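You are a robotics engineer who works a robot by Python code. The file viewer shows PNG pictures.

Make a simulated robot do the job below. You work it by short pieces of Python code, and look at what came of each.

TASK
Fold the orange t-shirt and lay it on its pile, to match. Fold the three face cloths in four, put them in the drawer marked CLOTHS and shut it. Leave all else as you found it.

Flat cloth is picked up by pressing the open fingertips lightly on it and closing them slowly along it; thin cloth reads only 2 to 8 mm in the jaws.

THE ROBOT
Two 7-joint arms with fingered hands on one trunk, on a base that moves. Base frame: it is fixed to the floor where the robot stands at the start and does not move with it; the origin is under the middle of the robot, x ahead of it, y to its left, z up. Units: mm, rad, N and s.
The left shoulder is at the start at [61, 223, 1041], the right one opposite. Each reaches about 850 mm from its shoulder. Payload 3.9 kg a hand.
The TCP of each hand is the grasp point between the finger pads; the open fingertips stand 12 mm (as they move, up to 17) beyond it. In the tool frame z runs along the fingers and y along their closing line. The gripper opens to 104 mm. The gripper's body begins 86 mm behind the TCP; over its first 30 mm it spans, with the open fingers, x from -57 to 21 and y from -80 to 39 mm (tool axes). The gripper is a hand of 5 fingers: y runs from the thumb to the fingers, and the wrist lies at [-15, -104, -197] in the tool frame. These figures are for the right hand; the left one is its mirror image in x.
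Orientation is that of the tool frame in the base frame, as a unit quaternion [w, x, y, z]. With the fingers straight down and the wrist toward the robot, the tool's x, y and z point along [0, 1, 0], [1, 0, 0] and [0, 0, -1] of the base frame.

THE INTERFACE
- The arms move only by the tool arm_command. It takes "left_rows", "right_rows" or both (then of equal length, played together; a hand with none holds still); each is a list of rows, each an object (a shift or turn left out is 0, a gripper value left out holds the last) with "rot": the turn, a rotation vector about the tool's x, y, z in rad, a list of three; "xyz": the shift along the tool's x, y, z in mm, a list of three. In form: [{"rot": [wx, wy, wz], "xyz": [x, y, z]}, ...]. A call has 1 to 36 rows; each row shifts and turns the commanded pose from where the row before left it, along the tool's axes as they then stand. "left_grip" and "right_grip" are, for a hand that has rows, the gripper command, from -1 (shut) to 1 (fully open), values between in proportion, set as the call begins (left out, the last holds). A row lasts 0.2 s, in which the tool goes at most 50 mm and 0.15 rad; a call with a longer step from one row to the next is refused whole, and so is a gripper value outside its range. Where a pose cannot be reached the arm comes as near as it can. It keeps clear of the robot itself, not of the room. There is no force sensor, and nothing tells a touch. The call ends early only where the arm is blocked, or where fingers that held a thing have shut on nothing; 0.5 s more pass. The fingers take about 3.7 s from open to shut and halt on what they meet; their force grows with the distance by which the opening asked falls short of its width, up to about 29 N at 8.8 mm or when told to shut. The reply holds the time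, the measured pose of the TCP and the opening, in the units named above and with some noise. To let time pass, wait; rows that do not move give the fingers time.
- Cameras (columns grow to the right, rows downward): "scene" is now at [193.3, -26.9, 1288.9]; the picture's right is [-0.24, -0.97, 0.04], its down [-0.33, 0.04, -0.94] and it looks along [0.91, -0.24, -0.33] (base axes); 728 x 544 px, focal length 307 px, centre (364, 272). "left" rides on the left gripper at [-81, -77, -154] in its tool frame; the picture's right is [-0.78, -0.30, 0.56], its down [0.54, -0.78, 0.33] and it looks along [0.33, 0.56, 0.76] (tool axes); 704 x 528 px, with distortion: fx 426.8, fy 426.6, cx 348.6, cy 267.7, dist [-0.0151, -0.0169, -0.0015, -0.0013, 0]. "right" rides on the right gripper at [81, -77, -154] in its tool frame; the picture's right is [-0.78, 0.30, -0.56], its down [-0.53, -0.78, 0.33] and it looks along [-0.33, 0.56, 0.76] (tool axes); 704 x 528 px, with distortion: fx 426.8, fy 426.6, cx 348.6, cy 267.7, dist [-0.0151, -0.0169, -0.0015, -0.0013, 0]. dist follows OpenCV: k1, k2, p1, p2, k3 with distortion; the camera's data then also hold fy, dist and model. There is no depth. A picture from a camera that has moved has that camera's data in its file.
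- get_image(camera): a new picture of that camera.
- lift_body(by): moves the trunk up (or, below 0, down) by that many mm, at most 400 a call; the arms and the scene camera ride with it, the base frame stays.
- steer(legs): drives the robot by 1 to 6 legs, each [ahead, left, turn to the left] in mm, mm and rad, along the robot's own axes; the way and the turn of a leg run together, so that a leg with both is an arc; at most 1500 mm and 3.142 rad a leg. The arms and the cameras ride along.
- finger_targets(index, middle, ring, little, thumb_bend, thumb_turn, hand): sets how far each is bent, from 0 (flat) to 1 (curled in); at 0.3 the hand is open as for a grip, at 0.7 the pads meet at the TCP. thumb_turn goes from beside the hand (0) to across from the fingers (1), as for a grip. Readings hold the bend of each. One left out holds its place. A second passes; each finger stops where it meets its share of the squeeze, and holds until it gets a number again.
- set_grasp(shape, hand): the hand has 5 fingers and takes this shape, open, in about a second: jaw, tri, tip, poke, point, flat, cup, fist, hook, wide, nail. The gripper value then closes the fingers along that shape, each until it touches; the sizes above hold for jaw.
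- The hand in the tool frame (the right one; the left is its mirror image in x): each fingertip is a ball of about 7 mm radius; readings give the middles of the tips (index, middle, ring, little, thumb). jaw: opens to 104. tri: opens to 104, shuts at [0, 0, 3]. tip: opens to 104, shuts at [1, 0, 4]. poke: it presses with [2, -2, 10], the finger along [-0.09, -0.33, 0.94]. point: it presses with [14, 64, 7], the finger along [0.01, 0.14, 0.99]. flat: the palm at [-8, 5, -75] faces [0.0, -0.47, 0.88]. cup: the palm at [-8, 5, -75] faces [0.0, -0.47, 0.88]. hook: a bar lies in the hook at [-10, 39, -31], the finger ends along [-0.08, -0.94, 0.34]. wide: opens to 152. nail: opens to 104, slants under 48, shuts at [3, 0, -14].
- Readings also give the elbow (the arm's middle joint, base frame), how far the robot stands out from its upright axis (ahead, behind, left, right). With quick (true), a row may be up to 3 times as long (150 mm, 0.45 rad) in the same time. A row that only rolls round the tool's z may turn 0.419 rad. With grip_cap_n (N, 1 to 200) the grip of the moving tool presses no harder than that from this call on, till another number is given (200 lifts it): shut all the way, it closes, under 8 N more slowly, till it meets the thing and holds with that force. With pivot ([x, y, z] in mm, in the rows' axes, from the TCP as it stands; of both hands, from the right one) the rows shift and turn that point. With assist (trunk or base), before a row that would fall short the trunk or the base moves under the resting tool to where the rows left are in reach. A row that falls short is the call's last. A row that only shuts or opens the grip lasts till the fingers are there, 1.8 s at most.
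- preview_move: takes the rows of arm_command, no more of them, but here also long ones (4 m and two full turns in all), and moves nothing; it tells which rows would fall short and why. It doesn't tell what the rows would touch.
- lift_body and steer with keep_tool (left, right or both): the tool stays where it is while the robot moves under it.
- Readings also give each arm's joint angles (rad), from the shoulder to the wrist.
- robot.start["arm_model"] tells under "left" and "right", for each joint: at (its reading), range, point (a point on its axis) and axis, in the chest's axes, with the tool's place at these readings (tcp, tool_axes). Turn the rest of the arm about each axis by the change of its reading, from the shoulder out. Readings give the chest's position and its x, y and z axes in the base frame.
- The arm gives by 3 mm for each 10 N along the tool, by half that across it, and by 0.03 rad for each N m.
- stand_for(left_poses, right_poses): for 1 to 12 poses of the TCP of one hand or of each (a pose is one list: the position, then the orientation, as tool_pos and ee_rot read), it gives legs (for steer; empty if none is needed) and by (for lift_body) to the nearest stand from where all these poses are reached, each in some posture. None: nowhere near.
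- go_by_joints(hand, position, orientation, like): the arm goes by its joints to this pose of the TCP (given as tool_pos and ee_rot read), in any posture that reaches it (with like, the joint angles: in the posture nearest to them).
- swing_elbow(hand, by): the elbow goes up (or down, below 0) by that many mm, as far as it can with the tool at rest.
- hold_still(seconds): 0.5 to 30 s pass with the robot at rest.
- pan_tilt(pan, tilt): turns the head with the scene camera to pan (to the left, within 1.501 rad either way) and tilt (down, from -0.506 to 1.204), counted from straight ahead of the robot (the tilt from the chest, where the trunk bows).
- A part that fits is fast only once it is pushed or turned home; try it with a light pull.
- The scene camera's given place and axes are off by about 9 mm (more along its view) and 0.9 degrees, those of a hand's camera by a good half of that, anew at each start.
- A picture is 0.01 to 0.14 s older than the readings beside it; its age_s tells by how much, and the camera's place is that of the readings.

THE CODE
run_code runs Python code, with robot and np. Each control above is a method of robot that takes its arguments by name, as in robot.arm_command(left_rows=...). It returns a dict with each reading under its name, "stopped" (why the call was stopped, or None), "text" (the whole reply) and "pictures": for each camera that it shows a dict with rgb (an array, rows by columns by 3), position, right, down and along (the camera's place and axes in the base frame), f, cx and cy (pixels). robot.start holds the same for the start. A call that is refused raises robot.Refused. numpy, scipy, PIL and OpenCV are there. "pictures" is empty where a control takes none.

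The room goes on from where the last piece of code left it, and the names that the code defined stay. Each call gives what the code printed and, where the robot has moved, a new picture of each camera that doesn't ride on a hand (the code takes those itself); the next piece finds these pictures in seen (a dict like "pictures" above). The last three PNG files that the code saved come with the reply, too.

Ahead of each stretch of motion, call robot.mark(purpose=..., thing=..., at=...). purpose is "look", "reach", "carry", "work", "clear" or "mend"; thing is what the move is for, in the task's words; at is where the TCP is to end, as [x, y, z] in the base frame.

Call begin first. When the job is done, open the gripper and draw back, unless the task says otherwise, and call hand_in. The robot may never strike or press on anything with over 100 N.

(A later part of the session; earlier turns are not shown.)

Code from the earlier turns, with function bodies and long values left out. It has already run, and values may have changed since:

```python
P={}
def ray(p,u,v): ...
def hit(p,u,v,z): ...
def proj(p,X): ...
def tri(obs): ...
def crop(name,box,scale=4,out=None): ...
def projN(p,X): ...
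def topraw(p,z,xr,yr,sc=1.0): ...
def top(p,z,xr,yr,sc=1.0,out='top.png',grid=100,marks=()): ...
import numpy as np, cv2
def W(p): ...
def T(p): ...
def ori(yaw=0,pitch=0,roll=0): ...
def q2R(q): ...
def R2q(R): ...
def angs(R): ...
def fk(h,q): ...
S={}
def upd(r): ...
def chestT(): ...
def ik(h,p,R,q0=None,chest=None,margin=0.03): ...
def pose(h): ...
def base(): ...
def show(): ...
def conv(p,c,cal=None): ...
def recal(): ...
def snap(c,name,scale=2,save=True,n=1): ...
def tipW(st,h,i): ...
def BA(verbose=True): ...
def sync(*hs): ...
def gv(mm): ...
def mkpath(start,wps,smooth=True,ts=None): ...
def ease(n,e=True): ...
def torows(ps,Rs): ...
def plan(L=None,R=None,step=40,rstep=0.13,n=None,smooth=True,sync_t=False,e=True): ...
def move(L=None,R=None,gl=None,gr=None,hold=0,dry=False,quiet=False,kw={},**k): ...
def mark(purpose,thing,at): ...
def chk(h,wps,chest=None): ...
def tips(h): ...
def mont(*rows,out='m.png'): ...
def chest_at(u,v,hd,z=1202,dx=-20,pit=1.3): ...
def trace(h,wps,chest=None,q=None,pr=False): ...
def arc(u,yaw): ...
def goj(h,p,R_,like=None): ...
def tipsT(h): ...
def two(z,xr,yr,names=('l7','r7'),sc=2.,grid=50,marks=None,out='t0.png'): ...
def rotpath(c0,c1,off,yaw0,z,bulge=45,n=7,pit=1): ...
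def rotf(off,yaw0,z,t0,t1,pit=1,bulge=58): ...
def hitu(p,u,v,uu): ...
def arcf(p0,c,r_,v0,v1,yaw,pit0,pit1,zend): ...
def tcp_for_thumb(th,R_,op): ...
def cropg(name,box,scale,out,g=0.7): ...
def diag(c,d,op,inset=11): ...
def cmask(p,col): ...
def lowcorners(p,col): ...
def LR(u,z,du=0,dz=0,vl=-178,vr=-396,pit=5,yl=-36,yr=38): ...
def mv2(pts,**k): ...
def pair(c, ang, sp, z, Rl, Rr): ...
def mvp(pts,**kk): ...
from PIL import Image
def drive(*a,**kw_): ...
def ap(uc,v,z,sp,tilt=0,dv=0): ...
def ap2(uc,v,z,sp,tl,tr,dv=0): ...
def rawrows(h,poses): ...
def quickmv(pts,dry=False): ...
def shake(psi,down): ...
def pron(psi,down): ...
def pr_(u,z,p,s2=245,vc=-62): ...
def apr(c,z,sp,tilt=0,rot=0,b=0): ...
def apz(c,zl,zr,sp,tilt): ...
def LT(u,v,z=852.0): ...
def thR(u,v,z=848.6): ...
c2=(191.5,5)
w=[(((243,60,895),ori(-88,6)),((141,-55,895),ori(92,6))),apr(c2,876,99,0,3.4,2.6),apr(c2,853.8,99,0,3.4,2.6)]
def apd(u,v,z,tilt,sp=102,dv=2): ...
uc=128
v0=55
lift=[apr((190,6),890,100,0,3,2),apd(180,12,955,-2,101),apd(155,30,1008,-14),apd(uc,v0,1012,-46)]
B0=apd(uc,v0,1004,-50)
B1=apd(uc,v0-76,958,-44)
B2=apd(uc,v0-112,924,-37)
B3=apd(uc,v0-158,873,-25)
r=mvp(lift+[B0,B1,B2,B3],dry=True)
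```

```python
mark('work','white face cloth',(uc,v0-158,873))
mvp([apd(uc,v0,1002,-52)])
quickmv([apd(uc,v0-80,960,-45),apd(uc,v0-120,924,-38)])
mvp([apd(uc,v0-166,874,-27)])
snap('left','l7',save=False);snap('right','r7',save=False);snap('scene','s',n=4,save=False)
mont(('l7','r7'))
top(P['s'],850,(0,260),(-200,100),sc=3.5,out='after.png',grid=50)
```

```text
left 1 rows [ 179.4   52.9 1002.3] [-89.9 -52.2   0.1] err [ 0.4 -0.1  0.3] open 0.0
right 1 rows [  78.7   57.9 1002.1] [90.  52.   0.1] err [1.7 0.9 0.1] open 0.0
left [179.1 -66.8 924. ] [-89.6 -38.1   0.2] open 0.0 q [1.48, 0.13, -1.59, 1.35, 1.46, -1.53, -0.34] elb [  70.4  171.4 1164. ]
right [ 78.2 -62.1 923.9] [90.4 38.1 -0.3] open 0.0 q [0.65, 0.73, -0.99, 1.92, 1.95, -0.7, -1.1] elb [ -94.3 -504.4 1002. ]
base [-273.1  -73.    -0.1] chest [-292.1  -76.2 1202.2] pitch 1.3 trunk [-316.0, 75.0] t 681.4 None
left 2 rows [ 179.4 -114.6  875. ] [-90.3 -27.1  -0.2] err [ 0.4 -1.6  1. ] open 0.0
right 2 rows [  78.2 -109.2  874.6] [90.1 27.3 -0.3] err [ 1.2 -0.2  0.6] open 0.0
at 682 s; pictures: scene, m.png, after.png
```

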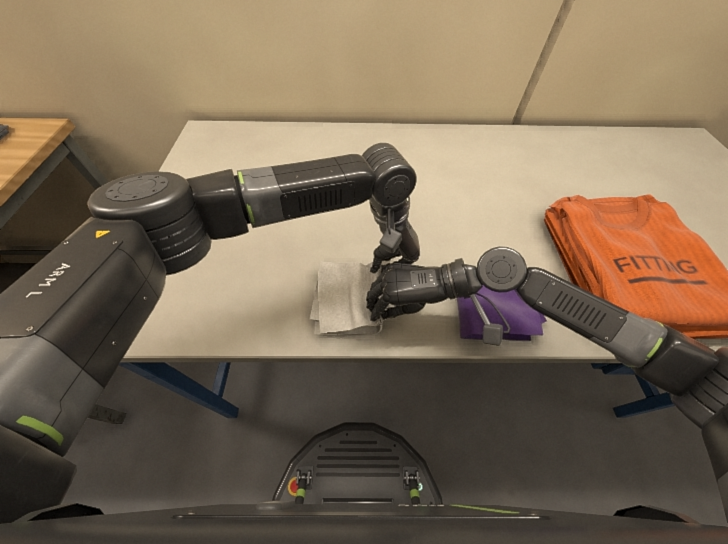

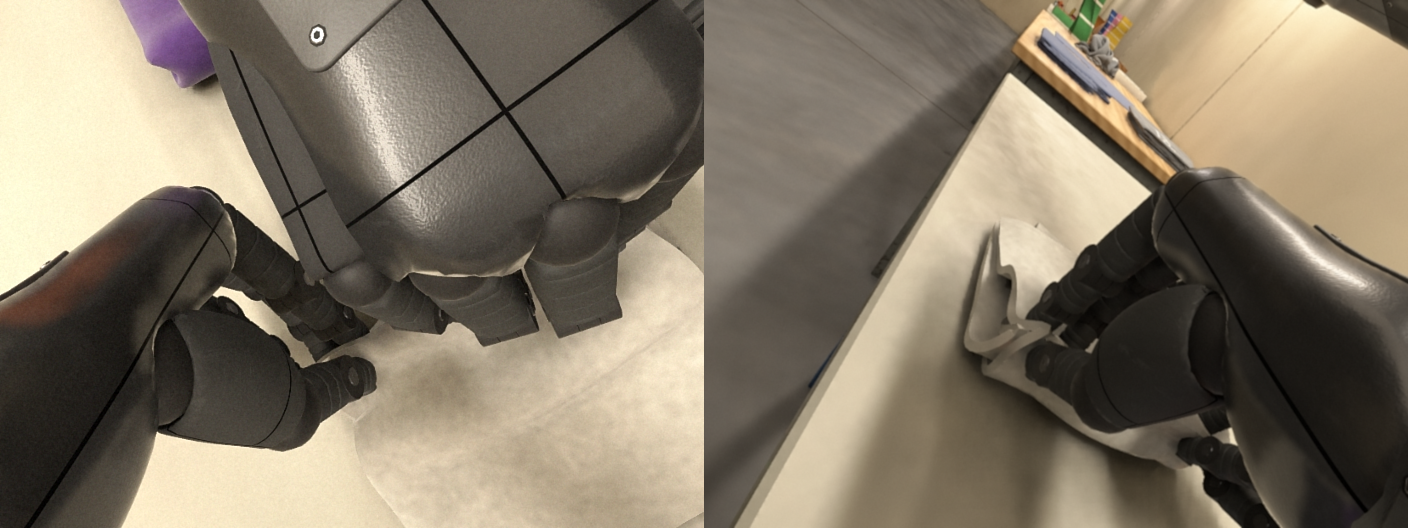

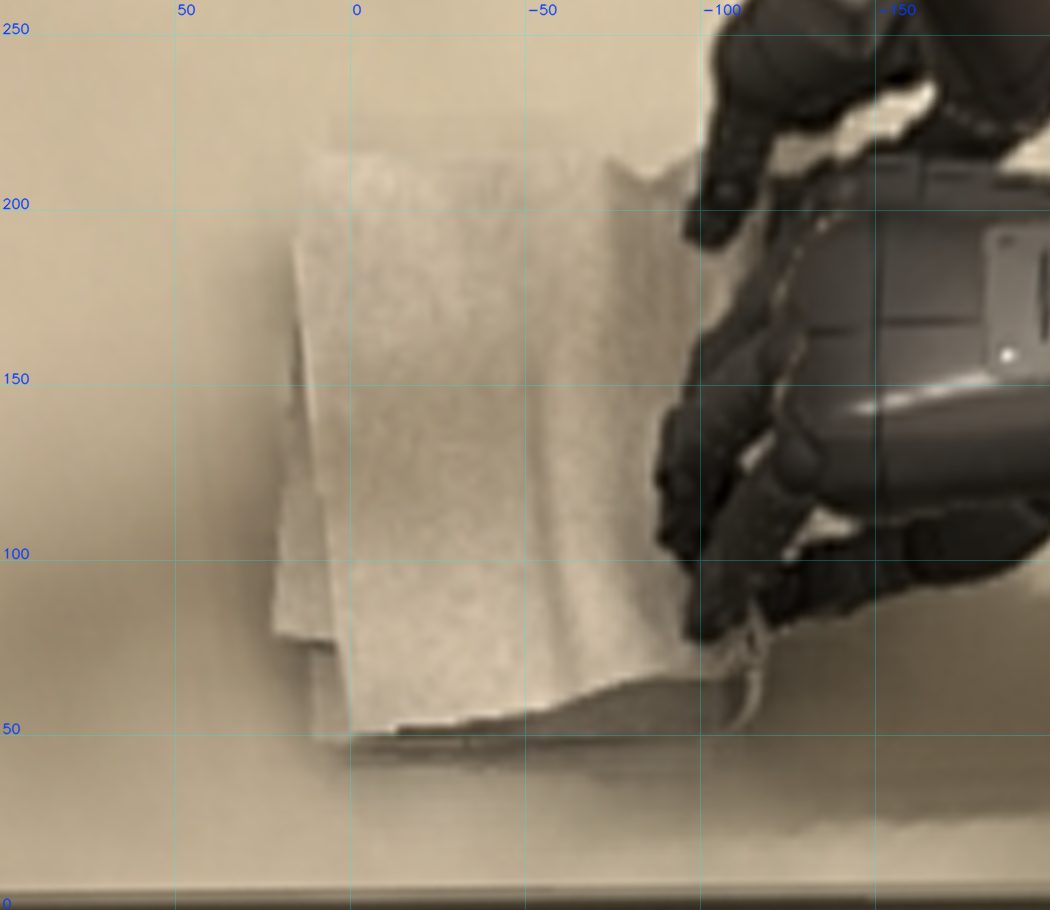

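```python
snap('right','r7',save=False,n=6);snap('left','l7',save=False,n=6);snap('scene','s',save=False,n=10)
crop('r7',(230,190,420,420),5,'a.png')
crop('s',(295,250,400,345),10,'b.png')
crop('l7',(330,200,704,528),3,'c.png')
```

```text
at 682 s; pictures: a.png, b.png, c.png
```

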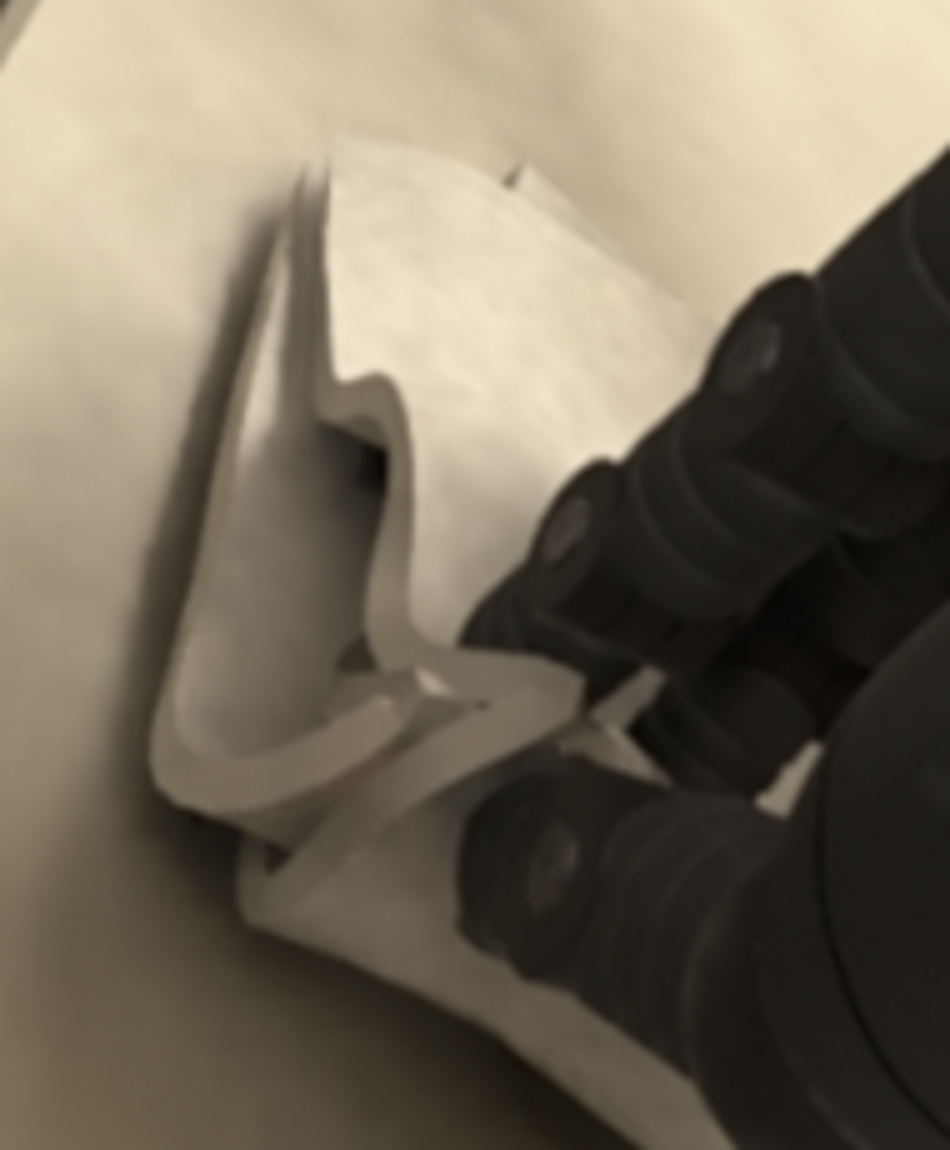

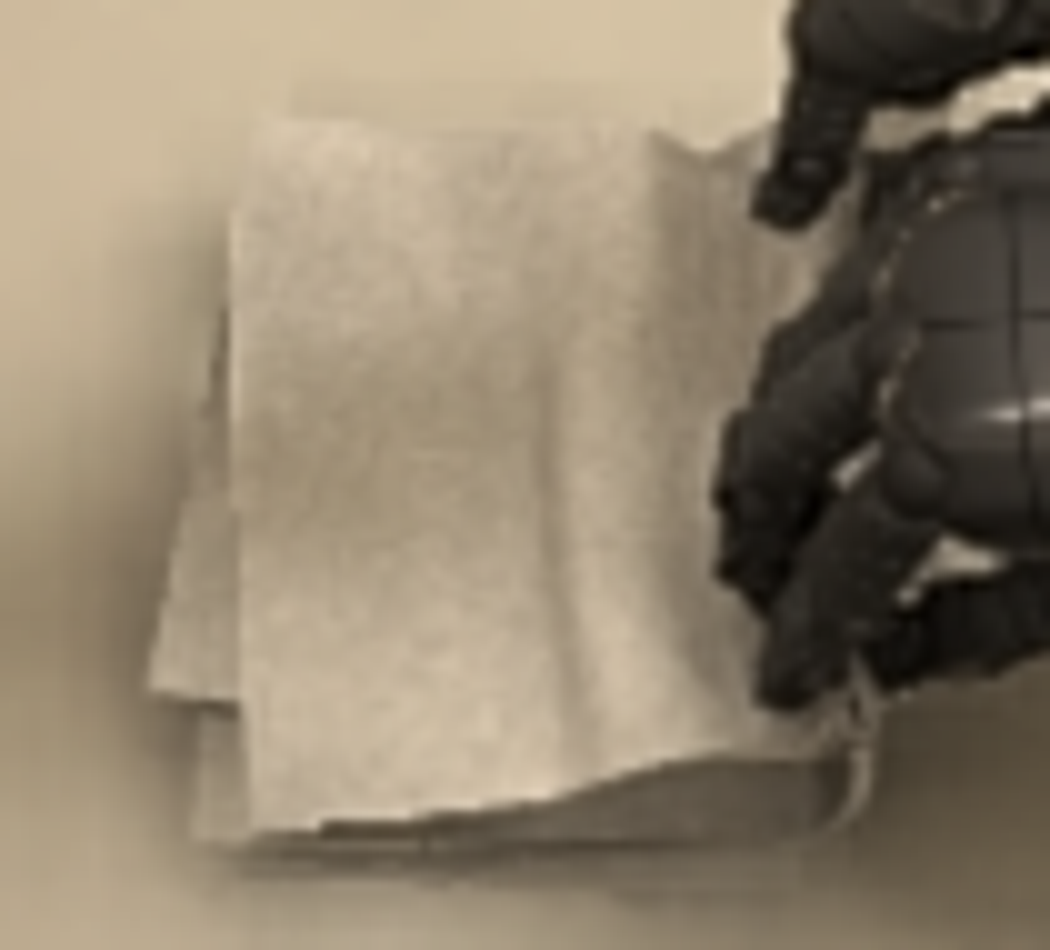

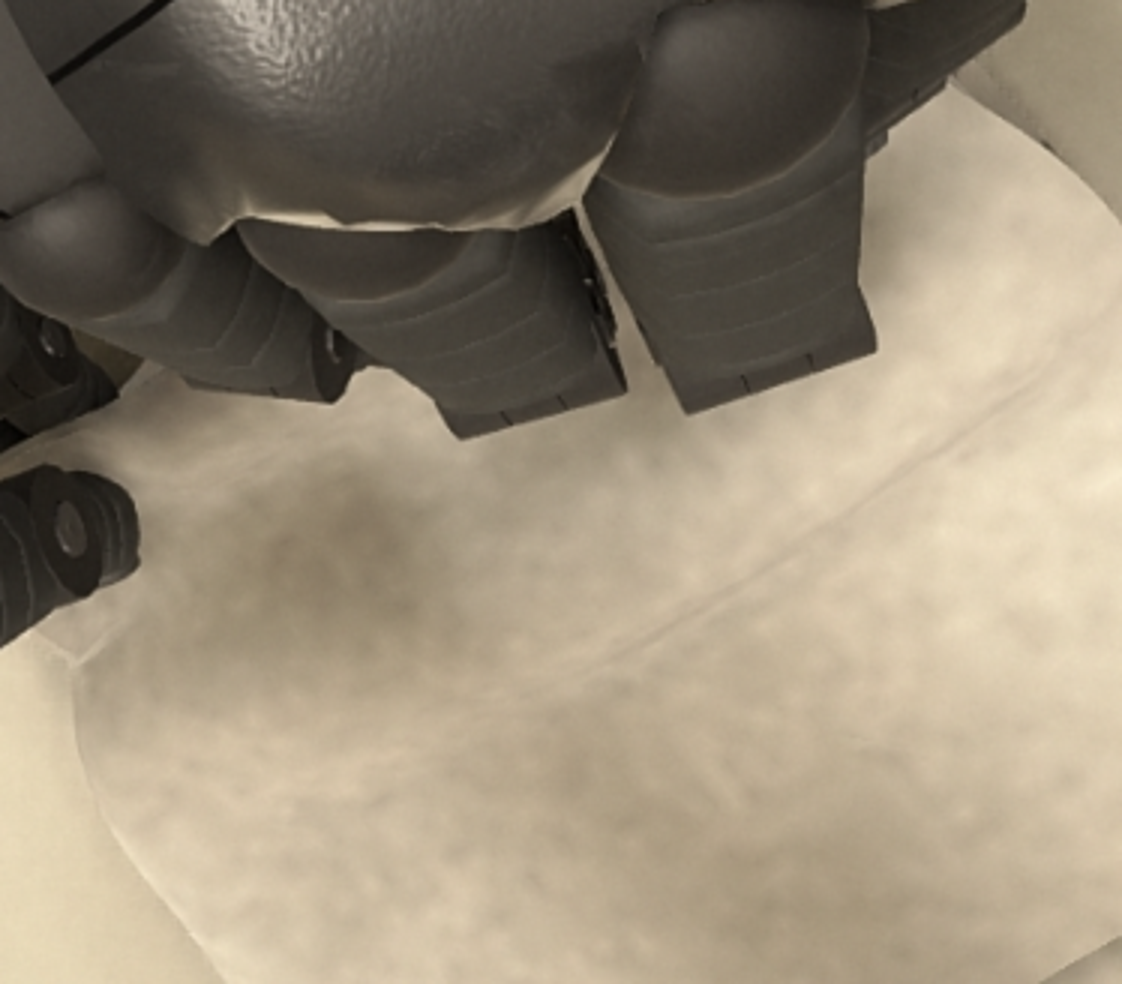

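```python
mark('clear','white face cloth',(uc,-125,930))
mvp([apd(uc,v0-174,874,-26),apd(uc,v0-184,884,-16),apd(uc,v0-184,925,-8)],gl=44,gr=44,n=8,e=False)
snap('left','l7',save=False,n=3);snap('right','r7',save=False,n=3);snap('scene','s',n=4,save=False)
mont(('l7','r7'))
top(P['s'],850,(0,260),(-200,100),sc=3.5,out='after.png',grid=50)
print(S['stands out'])
```

```text
left 8 rows [ 179.7 -130.2  925.7] [-90.   -8.3  -0. ] err [0.7 0.8 0.7] open 45.4
right 8 rows [  77.4 -125.   924.6] [89.9  8.3  0. ] err [ 0.4  2.  -0.4] open 43.9
[510.0, 360.0, 360.0, 520.0]
at 685 s; pictures: scene, m.png, after.png
```

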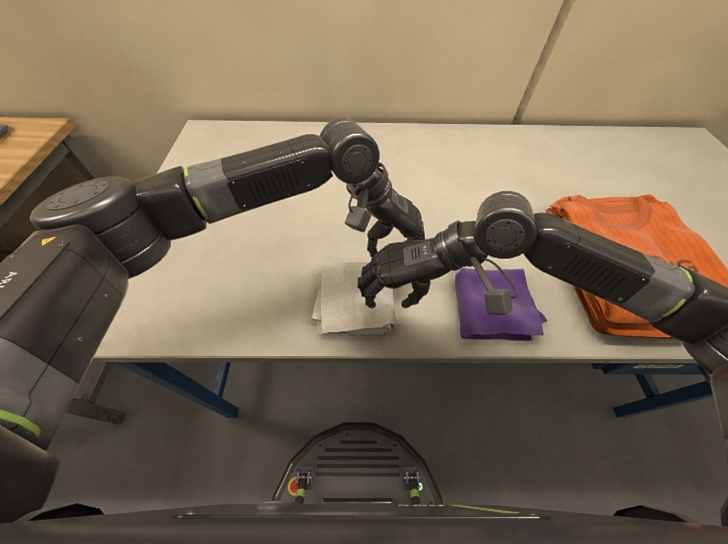

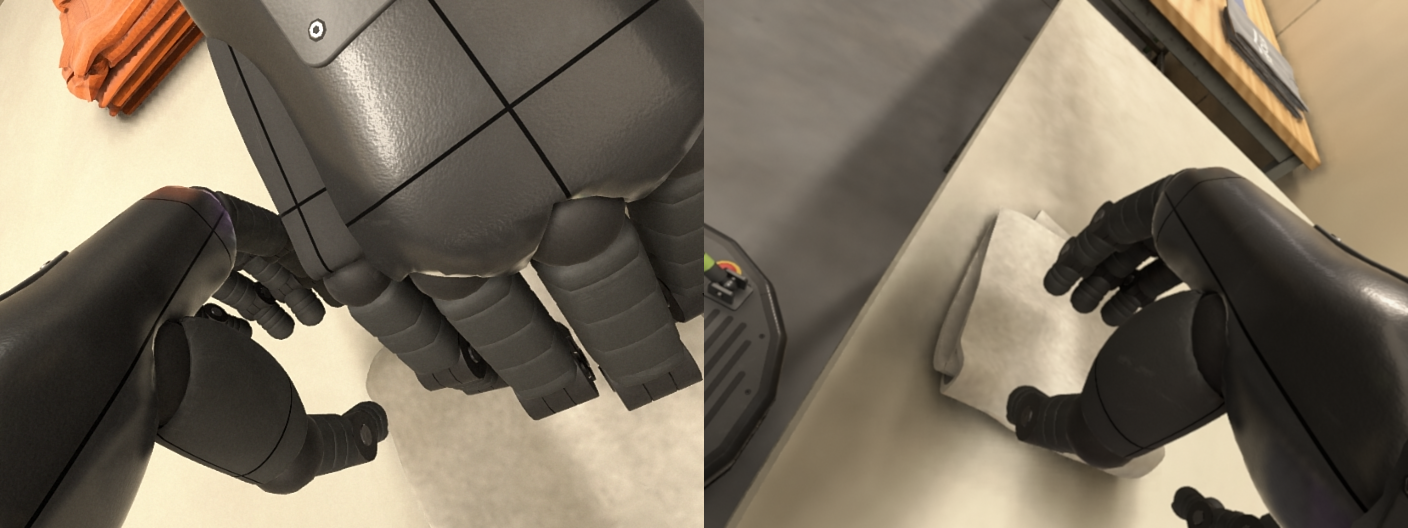

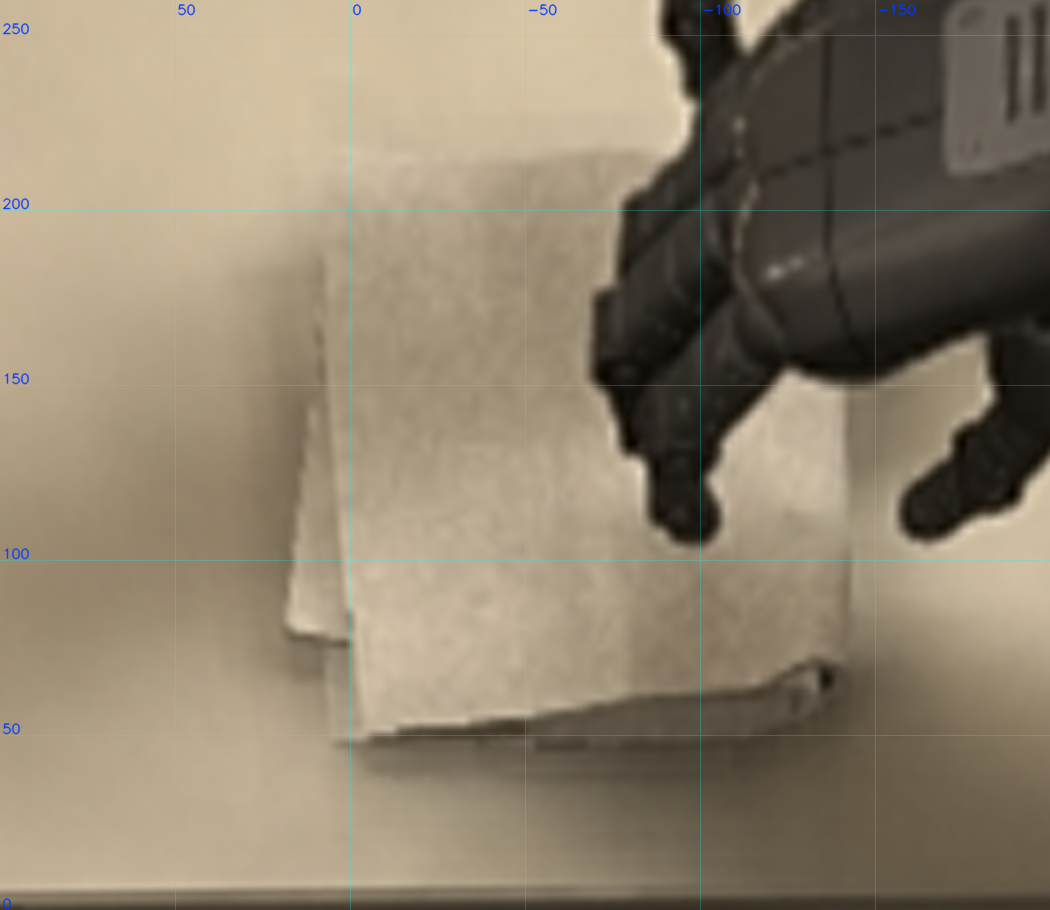

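```python
wl=[((185,-30,965),ori(-65,10)),((170,110,985),ori(-15,45))]
wr=[((100,-190,965),ori(62,18)),((170,-256,985),ori(15,45))]
r=move(L=wl,R=wr,dry=True)
if 'every row is in reach' in r['text']:
    mark('reach','drawer marked CLOTHS',(-110,-900,985))
    move(L=wl,R=wr,gl=70,gr=70)
    drive(-560,-940,0)
    show();print(S['stands out'])
    snap('scene','s',n=4)
```

```text
15 rows; every row is in reach
left fingertips at the last pose, as now bent (base frame): [[955.0, -17.0, 1003.0], [961.0, -1.0, 1003.0], [966.0, 15.0, 1007.0], [965.0, 32.0, 1017.0], [918.0, 5.0, 962.0]]
right fingertips at the last pose, as now bent (base frame): [[914.0, -355.0, 1003.0], [916.0, -372.0, 1003.0], [917.0, -388.0, 1006.0], [912.0, -405.0, 1016.0], [873.0, -367.0, 962.0]]
left 15 rows [170.6 109.9 985.4] [-15.1  45.2   0.2] err [ 0.6 -0.1  0.4] open 68.0
right 15 rows [ 170.3 -254.5  985. ] [14.8 44.9  0.2] err [0.3 1.5 0. ] open 69.8
base [-550.2 -947.     0.5] None
left [-110.6 -760.   985.5] [-15.2  45.2   0.5] open 68.0 q [0.2, 1.05, -0.65, 2.38, -0.36, -0.77, 1.28] elb [-491.3 -444.9 1033. ]
right [ -109.7 -1123.9   984.8] [14.9 44.9  0.2] open 69.8 q [0.07, 0.88, -0.47, 2.39, -0.23, -0.75, 1.02] elb [ -505.1 -1416.7   988. ]
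base [-550.2 -947.     0.5] chest [-575.3 -948.3 1202.3] pitch 1.2 trunk [-317.0, 75.0] t 694.2 None
[490.0, 360.0, 580.0, 550.0]
at 694 s; pictures: scene, s.png
```

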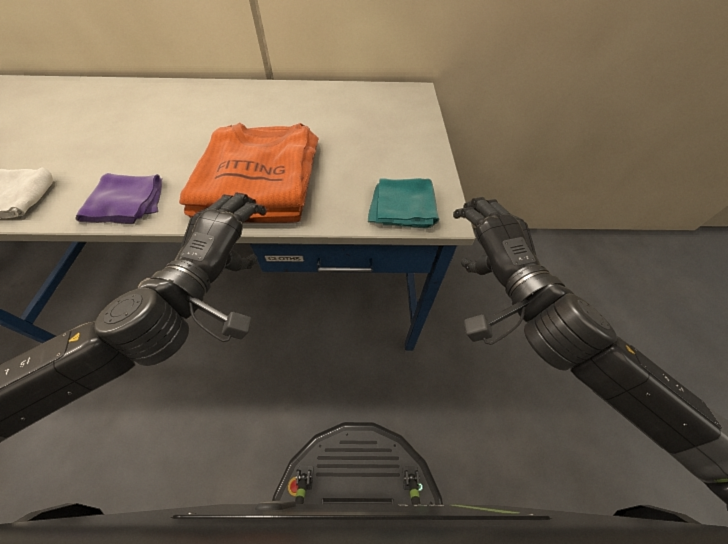

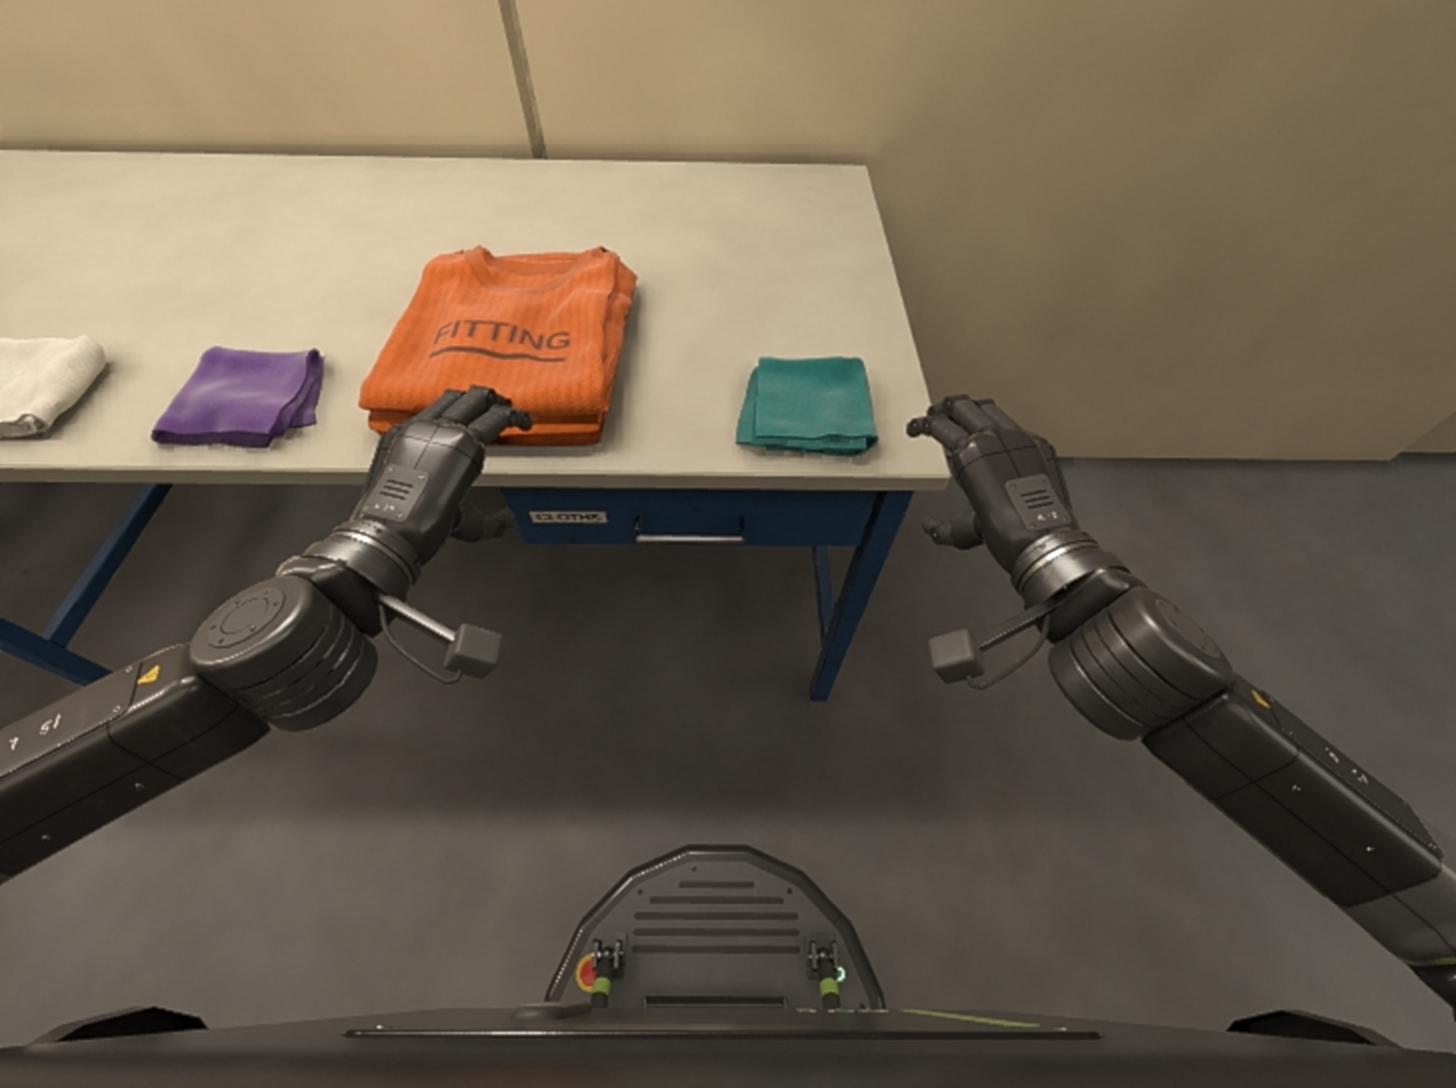

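```python
snap('scene','s',n=8,save=False);snap('left','l',n=4,save=False);snap('right','r',n=4,save=False)
mont(('l','r'))
crop('s',(235,225,475,290),6,'a.png')
top(P['s'],850,(0,260),(-560,-220),sc=3.5,out='b.png',grid=50)
```

```text
at 694 s; pictures: m.png, a.png, b.png
```

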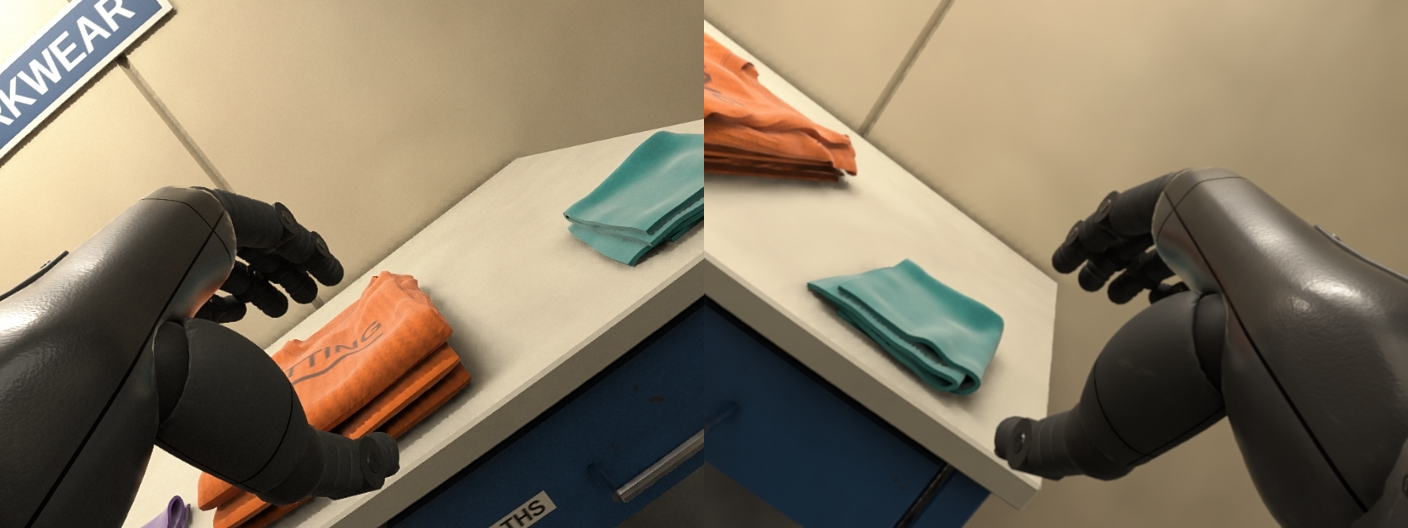

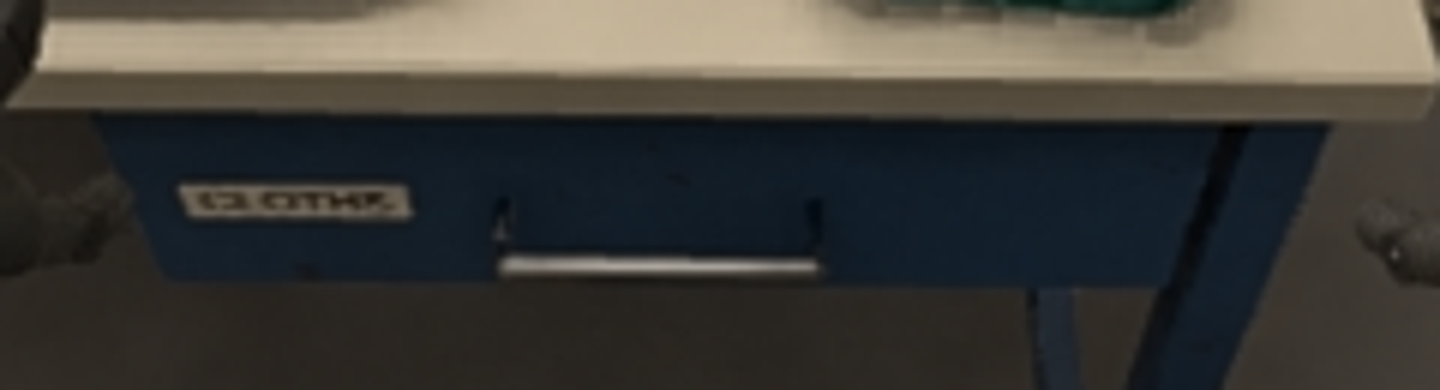

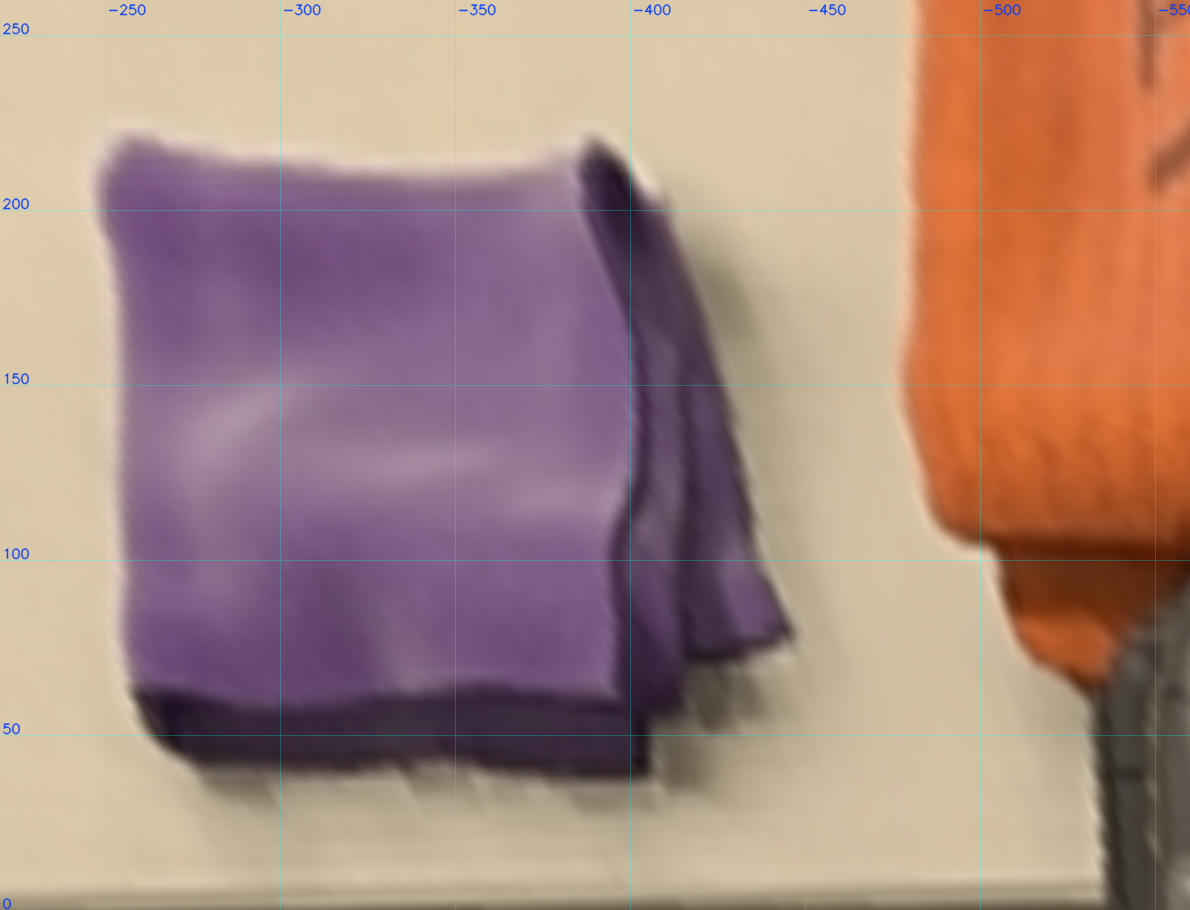

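```python
def enh(name,box,sc,out,g=0.55):
    a=P[name]['rgb'][box[1]:box[3],box[0]:box[2]].astype(float)/255
    im=Image.fromarray((255*a**g).astype(np.uint8)); im.resize((im.width*sc,im.height*sc),Image.LANCZOS).save(out)
enh('l',(480,380,704,528),5,'a.png'); enh('r',(0,280,340,528),3,'b.png'); enh('s',(235,225,475,290),6,'c.png')
print('barL',tri([(P['s'],318.5,269.5),(P['l'],619,496)]))
print('rootL',tri([(P['s'],318.7,259.2),(P['l'],592,470)]))
print('rootR',tri([(P['s'],370.8,259.5),(P['r'],29,408)]))
for nm,(x,y) in dict(bl=(262.8,271.7),br=(429,272.8),tl=(250.5,244.5),tr=(438.5,246),edge=(350,237.7)).items(): print(nm,[np.round(hitu(P['s'],x,y,u)) for u in (0,10,20)])
```

```text
barL (array([   2.9, -832.5,  720.4]), [0.35297873116503087, 0.3529787311649192])
rootL (array([  35.1, -830.4,  723.2]), [0.26911093025963345, 0.2691109302594678])
rootR (array([  39.7, -971.6,  719. ]), [0.5269630598242132, 0.5269630598242758])
bl [array([   0., -683.,  711.]), array([  10., -677.,  696.]), array([  20., -671.,  681.])]
br [array([    0., -1127.,   718.]), array([   10., -1131.,   703.]), array([   20., -1135.,   689.])]
tl [array([   0., -682.,  824.]), array([  10., -677.,  812.]), array([  20., -671.,  800.])]
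tr [array([   -0., -1128.,   830.]), array([   10., -1132.,   818.]), array([   20., -1136.,   806.])]
edge [array([   0., -919.,  855.]), array([  10., -919.,  843.]), array([  20., -918.,  832.])]
at 694 s; pictures: a.png, b.png, c.png
```

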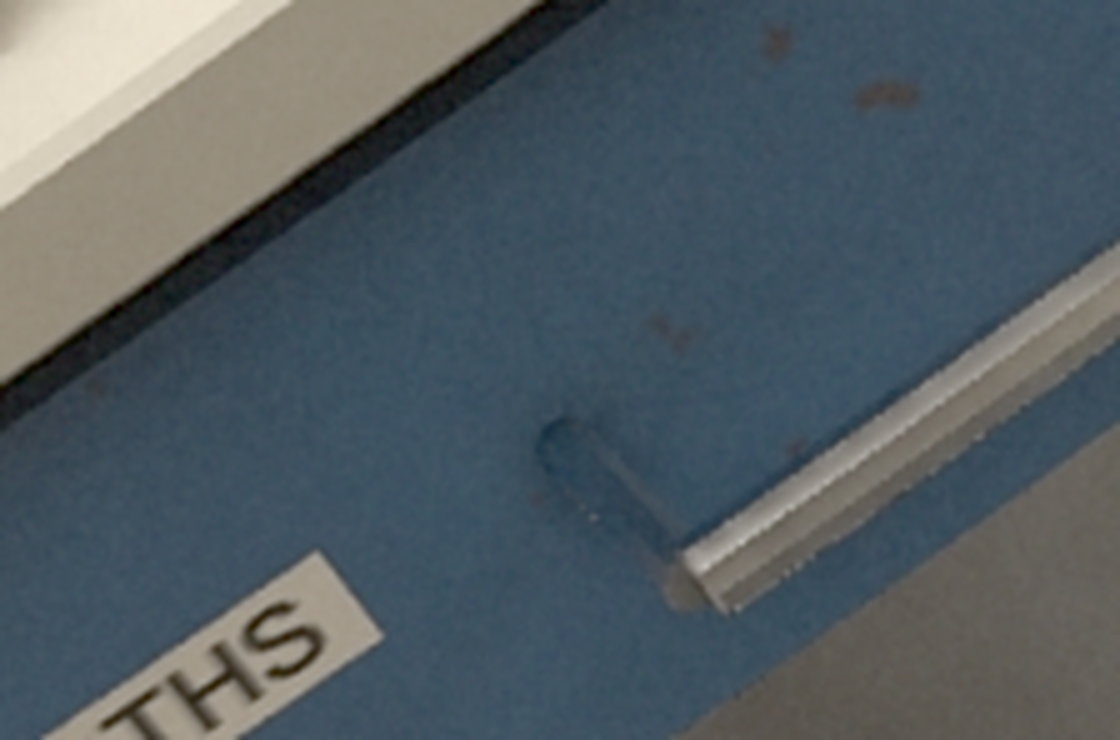

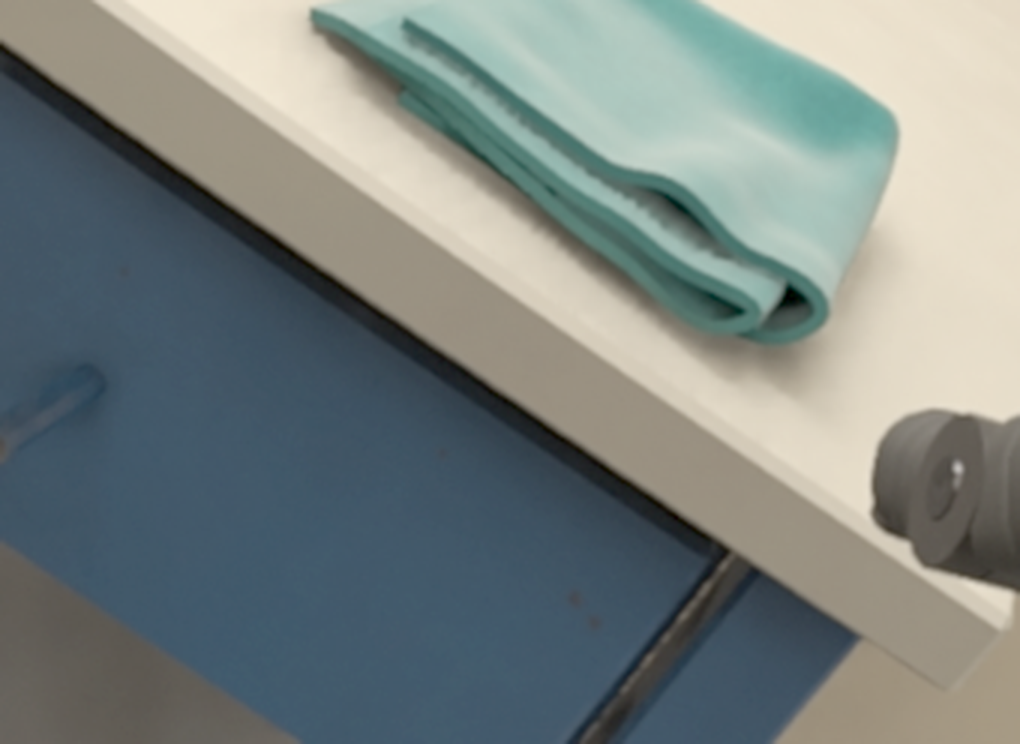

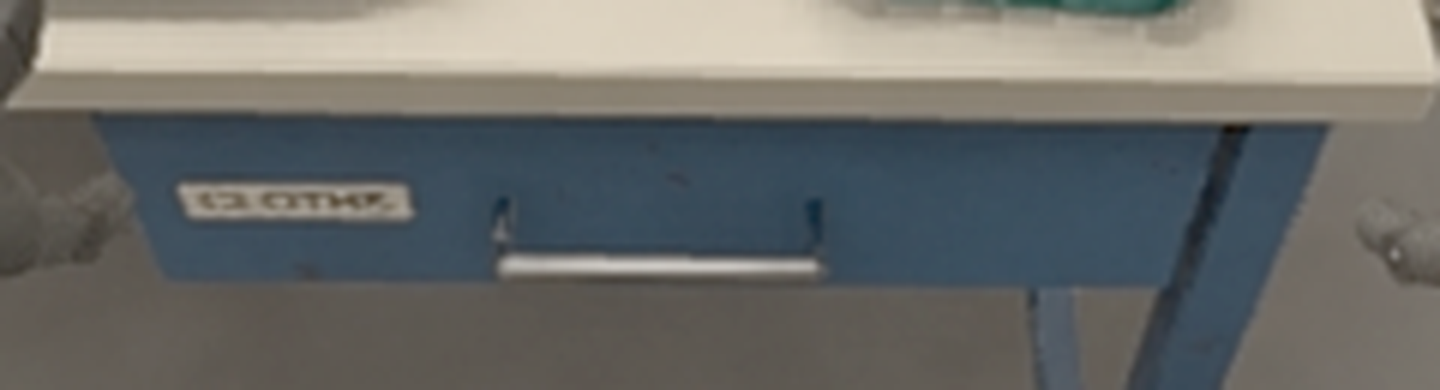

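```python
print('edge L',[np.round(hit(P['l'],x,y,842),1) for x,y in ((480,421.5),(537,381),(700,254))])
print('edge R',[np.round(hit(P['r'],x,y,842),1) for x,y in ((38,280),(200,395),(335,478))])
print('dr top R',[np.round(hitu(P['r'],x,y,37),1) for x,y in ((0,307),(237,467))],'bottom',[np.round(hitu(P['r'],x,y,37),1) for x,y in ((0,462),(92,527))])
print('dr top L',[np.round(hitu(P['l'],x,y,37),1) for x,y in ((480,466),(600,380))],'bottom',[np.round(hitu(P['l'],x,y,37),1) for x,y in ((618,527),(703,466))])
print('bar',[np.round(hitu(P['l'],x,y,2),1) for x,y in ((617,490),(626,502),(703,429),(703,448))])
top(P['s'],850,(0,260),(-1210,-900),sc=3.5,out='b.png',grid=50)
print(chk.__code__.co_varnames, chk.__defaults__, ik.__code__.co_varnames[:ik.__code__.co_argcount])
print(S['chest position'],S['chest axes'])
```

```text
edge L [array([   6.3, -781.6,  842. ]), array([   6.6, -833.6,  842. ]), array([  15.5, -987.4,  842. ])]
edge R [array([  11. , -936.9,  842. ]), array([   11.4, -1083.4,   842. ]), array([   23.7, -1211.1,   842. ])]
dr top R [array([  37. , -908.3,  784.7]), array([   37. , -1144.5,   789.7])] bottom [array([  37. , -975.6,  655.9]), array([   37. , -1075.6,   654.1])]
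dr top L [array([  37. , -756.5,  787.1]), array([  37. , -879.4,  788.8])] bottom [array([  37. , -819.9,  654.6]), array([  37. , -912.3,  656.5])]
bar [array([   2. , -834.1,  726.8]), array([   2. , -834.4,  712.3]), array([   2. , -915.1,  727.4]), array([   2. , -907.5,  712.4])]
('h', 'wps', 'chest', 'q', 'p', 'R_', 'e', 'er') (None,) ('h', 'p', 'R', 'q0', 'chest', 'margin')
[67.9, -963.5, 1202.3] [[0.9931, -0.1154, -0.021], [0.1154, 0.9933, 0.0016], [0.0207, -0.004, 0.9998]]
at 694 s; pictures: b.png
```

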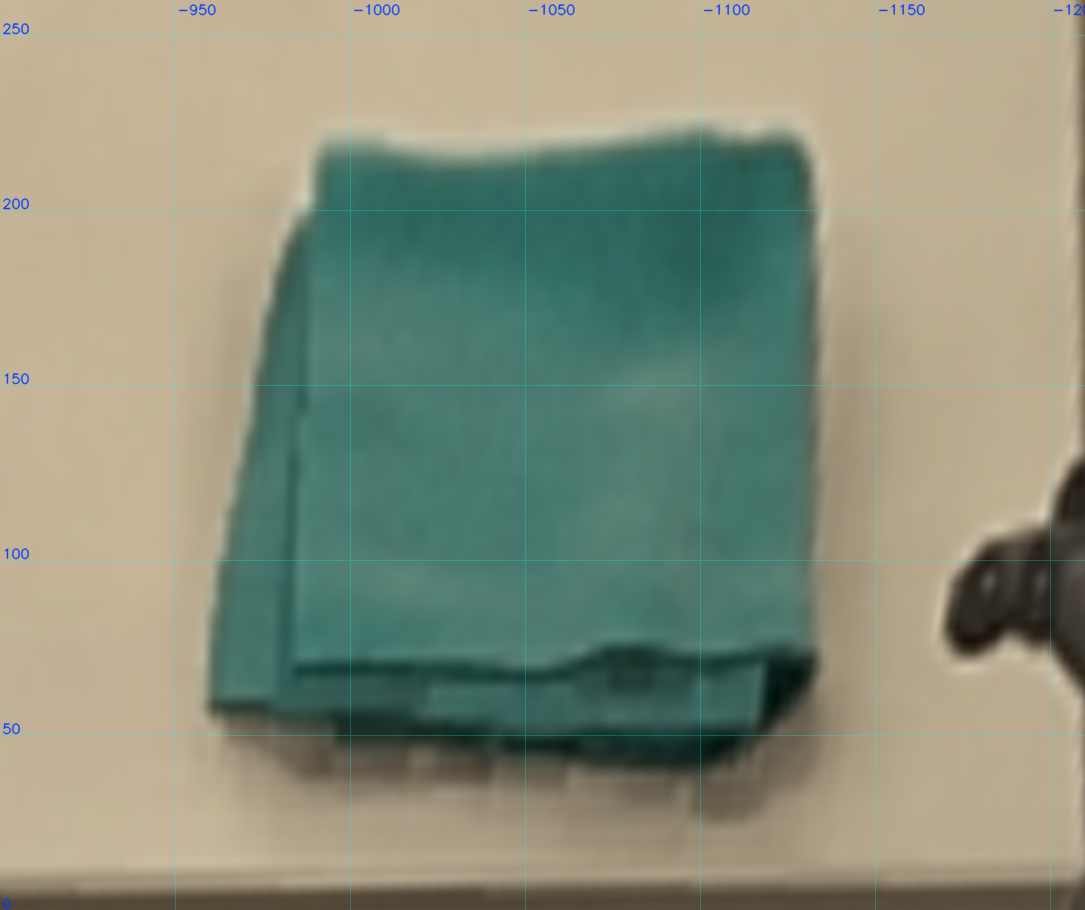

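```python
w=[((50,-1065,935),ori(5,16)),((134,-1048,890),ori(0,1)),((134,-1048,864.5),ori(0,1)),((46,-1040,864.5),ori(0,1))]
r=move(R=w,dry=True)
if 'every row is in reach' in r['text']:
    mark('reach','teal face cloth',w[2][0])
    move(R=w[:2],gr=30)
    move(R=w[2:3],step=12)
    print(tipsT('right'))
    mark('work','teal face cloth',w[3][0])
    move(R=w[3:],step=16)
    print(tipsT('right'))
    snap('scene','s',n=4,save=False);snap('left','l',n=2,save=False);snap('right','r',n=2,save=False)
    mont(('l','r'))
    top(P['s'],850,(-80,200),(-1210,-900),sc=3.5,out='b.png',grid=50)
```

```text
13 rows; every row is in reach
right fingertips at the last pose, as now bent (base frame): [[716.0, -1128.0, 861.0], [714.0, -1145.0, 861.0], [713.0, -1161.0, 865.0], [712.0, -1176.0, 878.0], [631.0, -1123.0, 861.0]]
right 8 rows [  134.6 -1046.5   889.7] [-0.   1.  -0.1] err [ 0.6  1.5 -0.3] open 29.5
right 3 rows [  134.8 -1046.6   865.7] [-0.   1.1 -0.1] err [0.8 1.4 1.2] open 29.7
[[  156.8 -1041.    861.4]
 [  157.2 -1057.1   861.7]
 [  156.2 -1073.2   865.1]
 [  159.5 -1088.7   879.2]
 [  111.5 -1046.8   862. ]]
right 7 rows [   46.  -1038.9   865.6] [-0.   1.3 -0.1] err [-0.   1.1  1.1] open 28.9
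[[   68.  -1033.4   861.4]
 [   68.5 -1049.5   861.6]
 [   67.4 -1065.5   865. ]
 [   70.7 -1081.    879.1]
 [   22.8 -1039.1   861.9]]
at 700 s; pictures: scene, m.png, b.png
```

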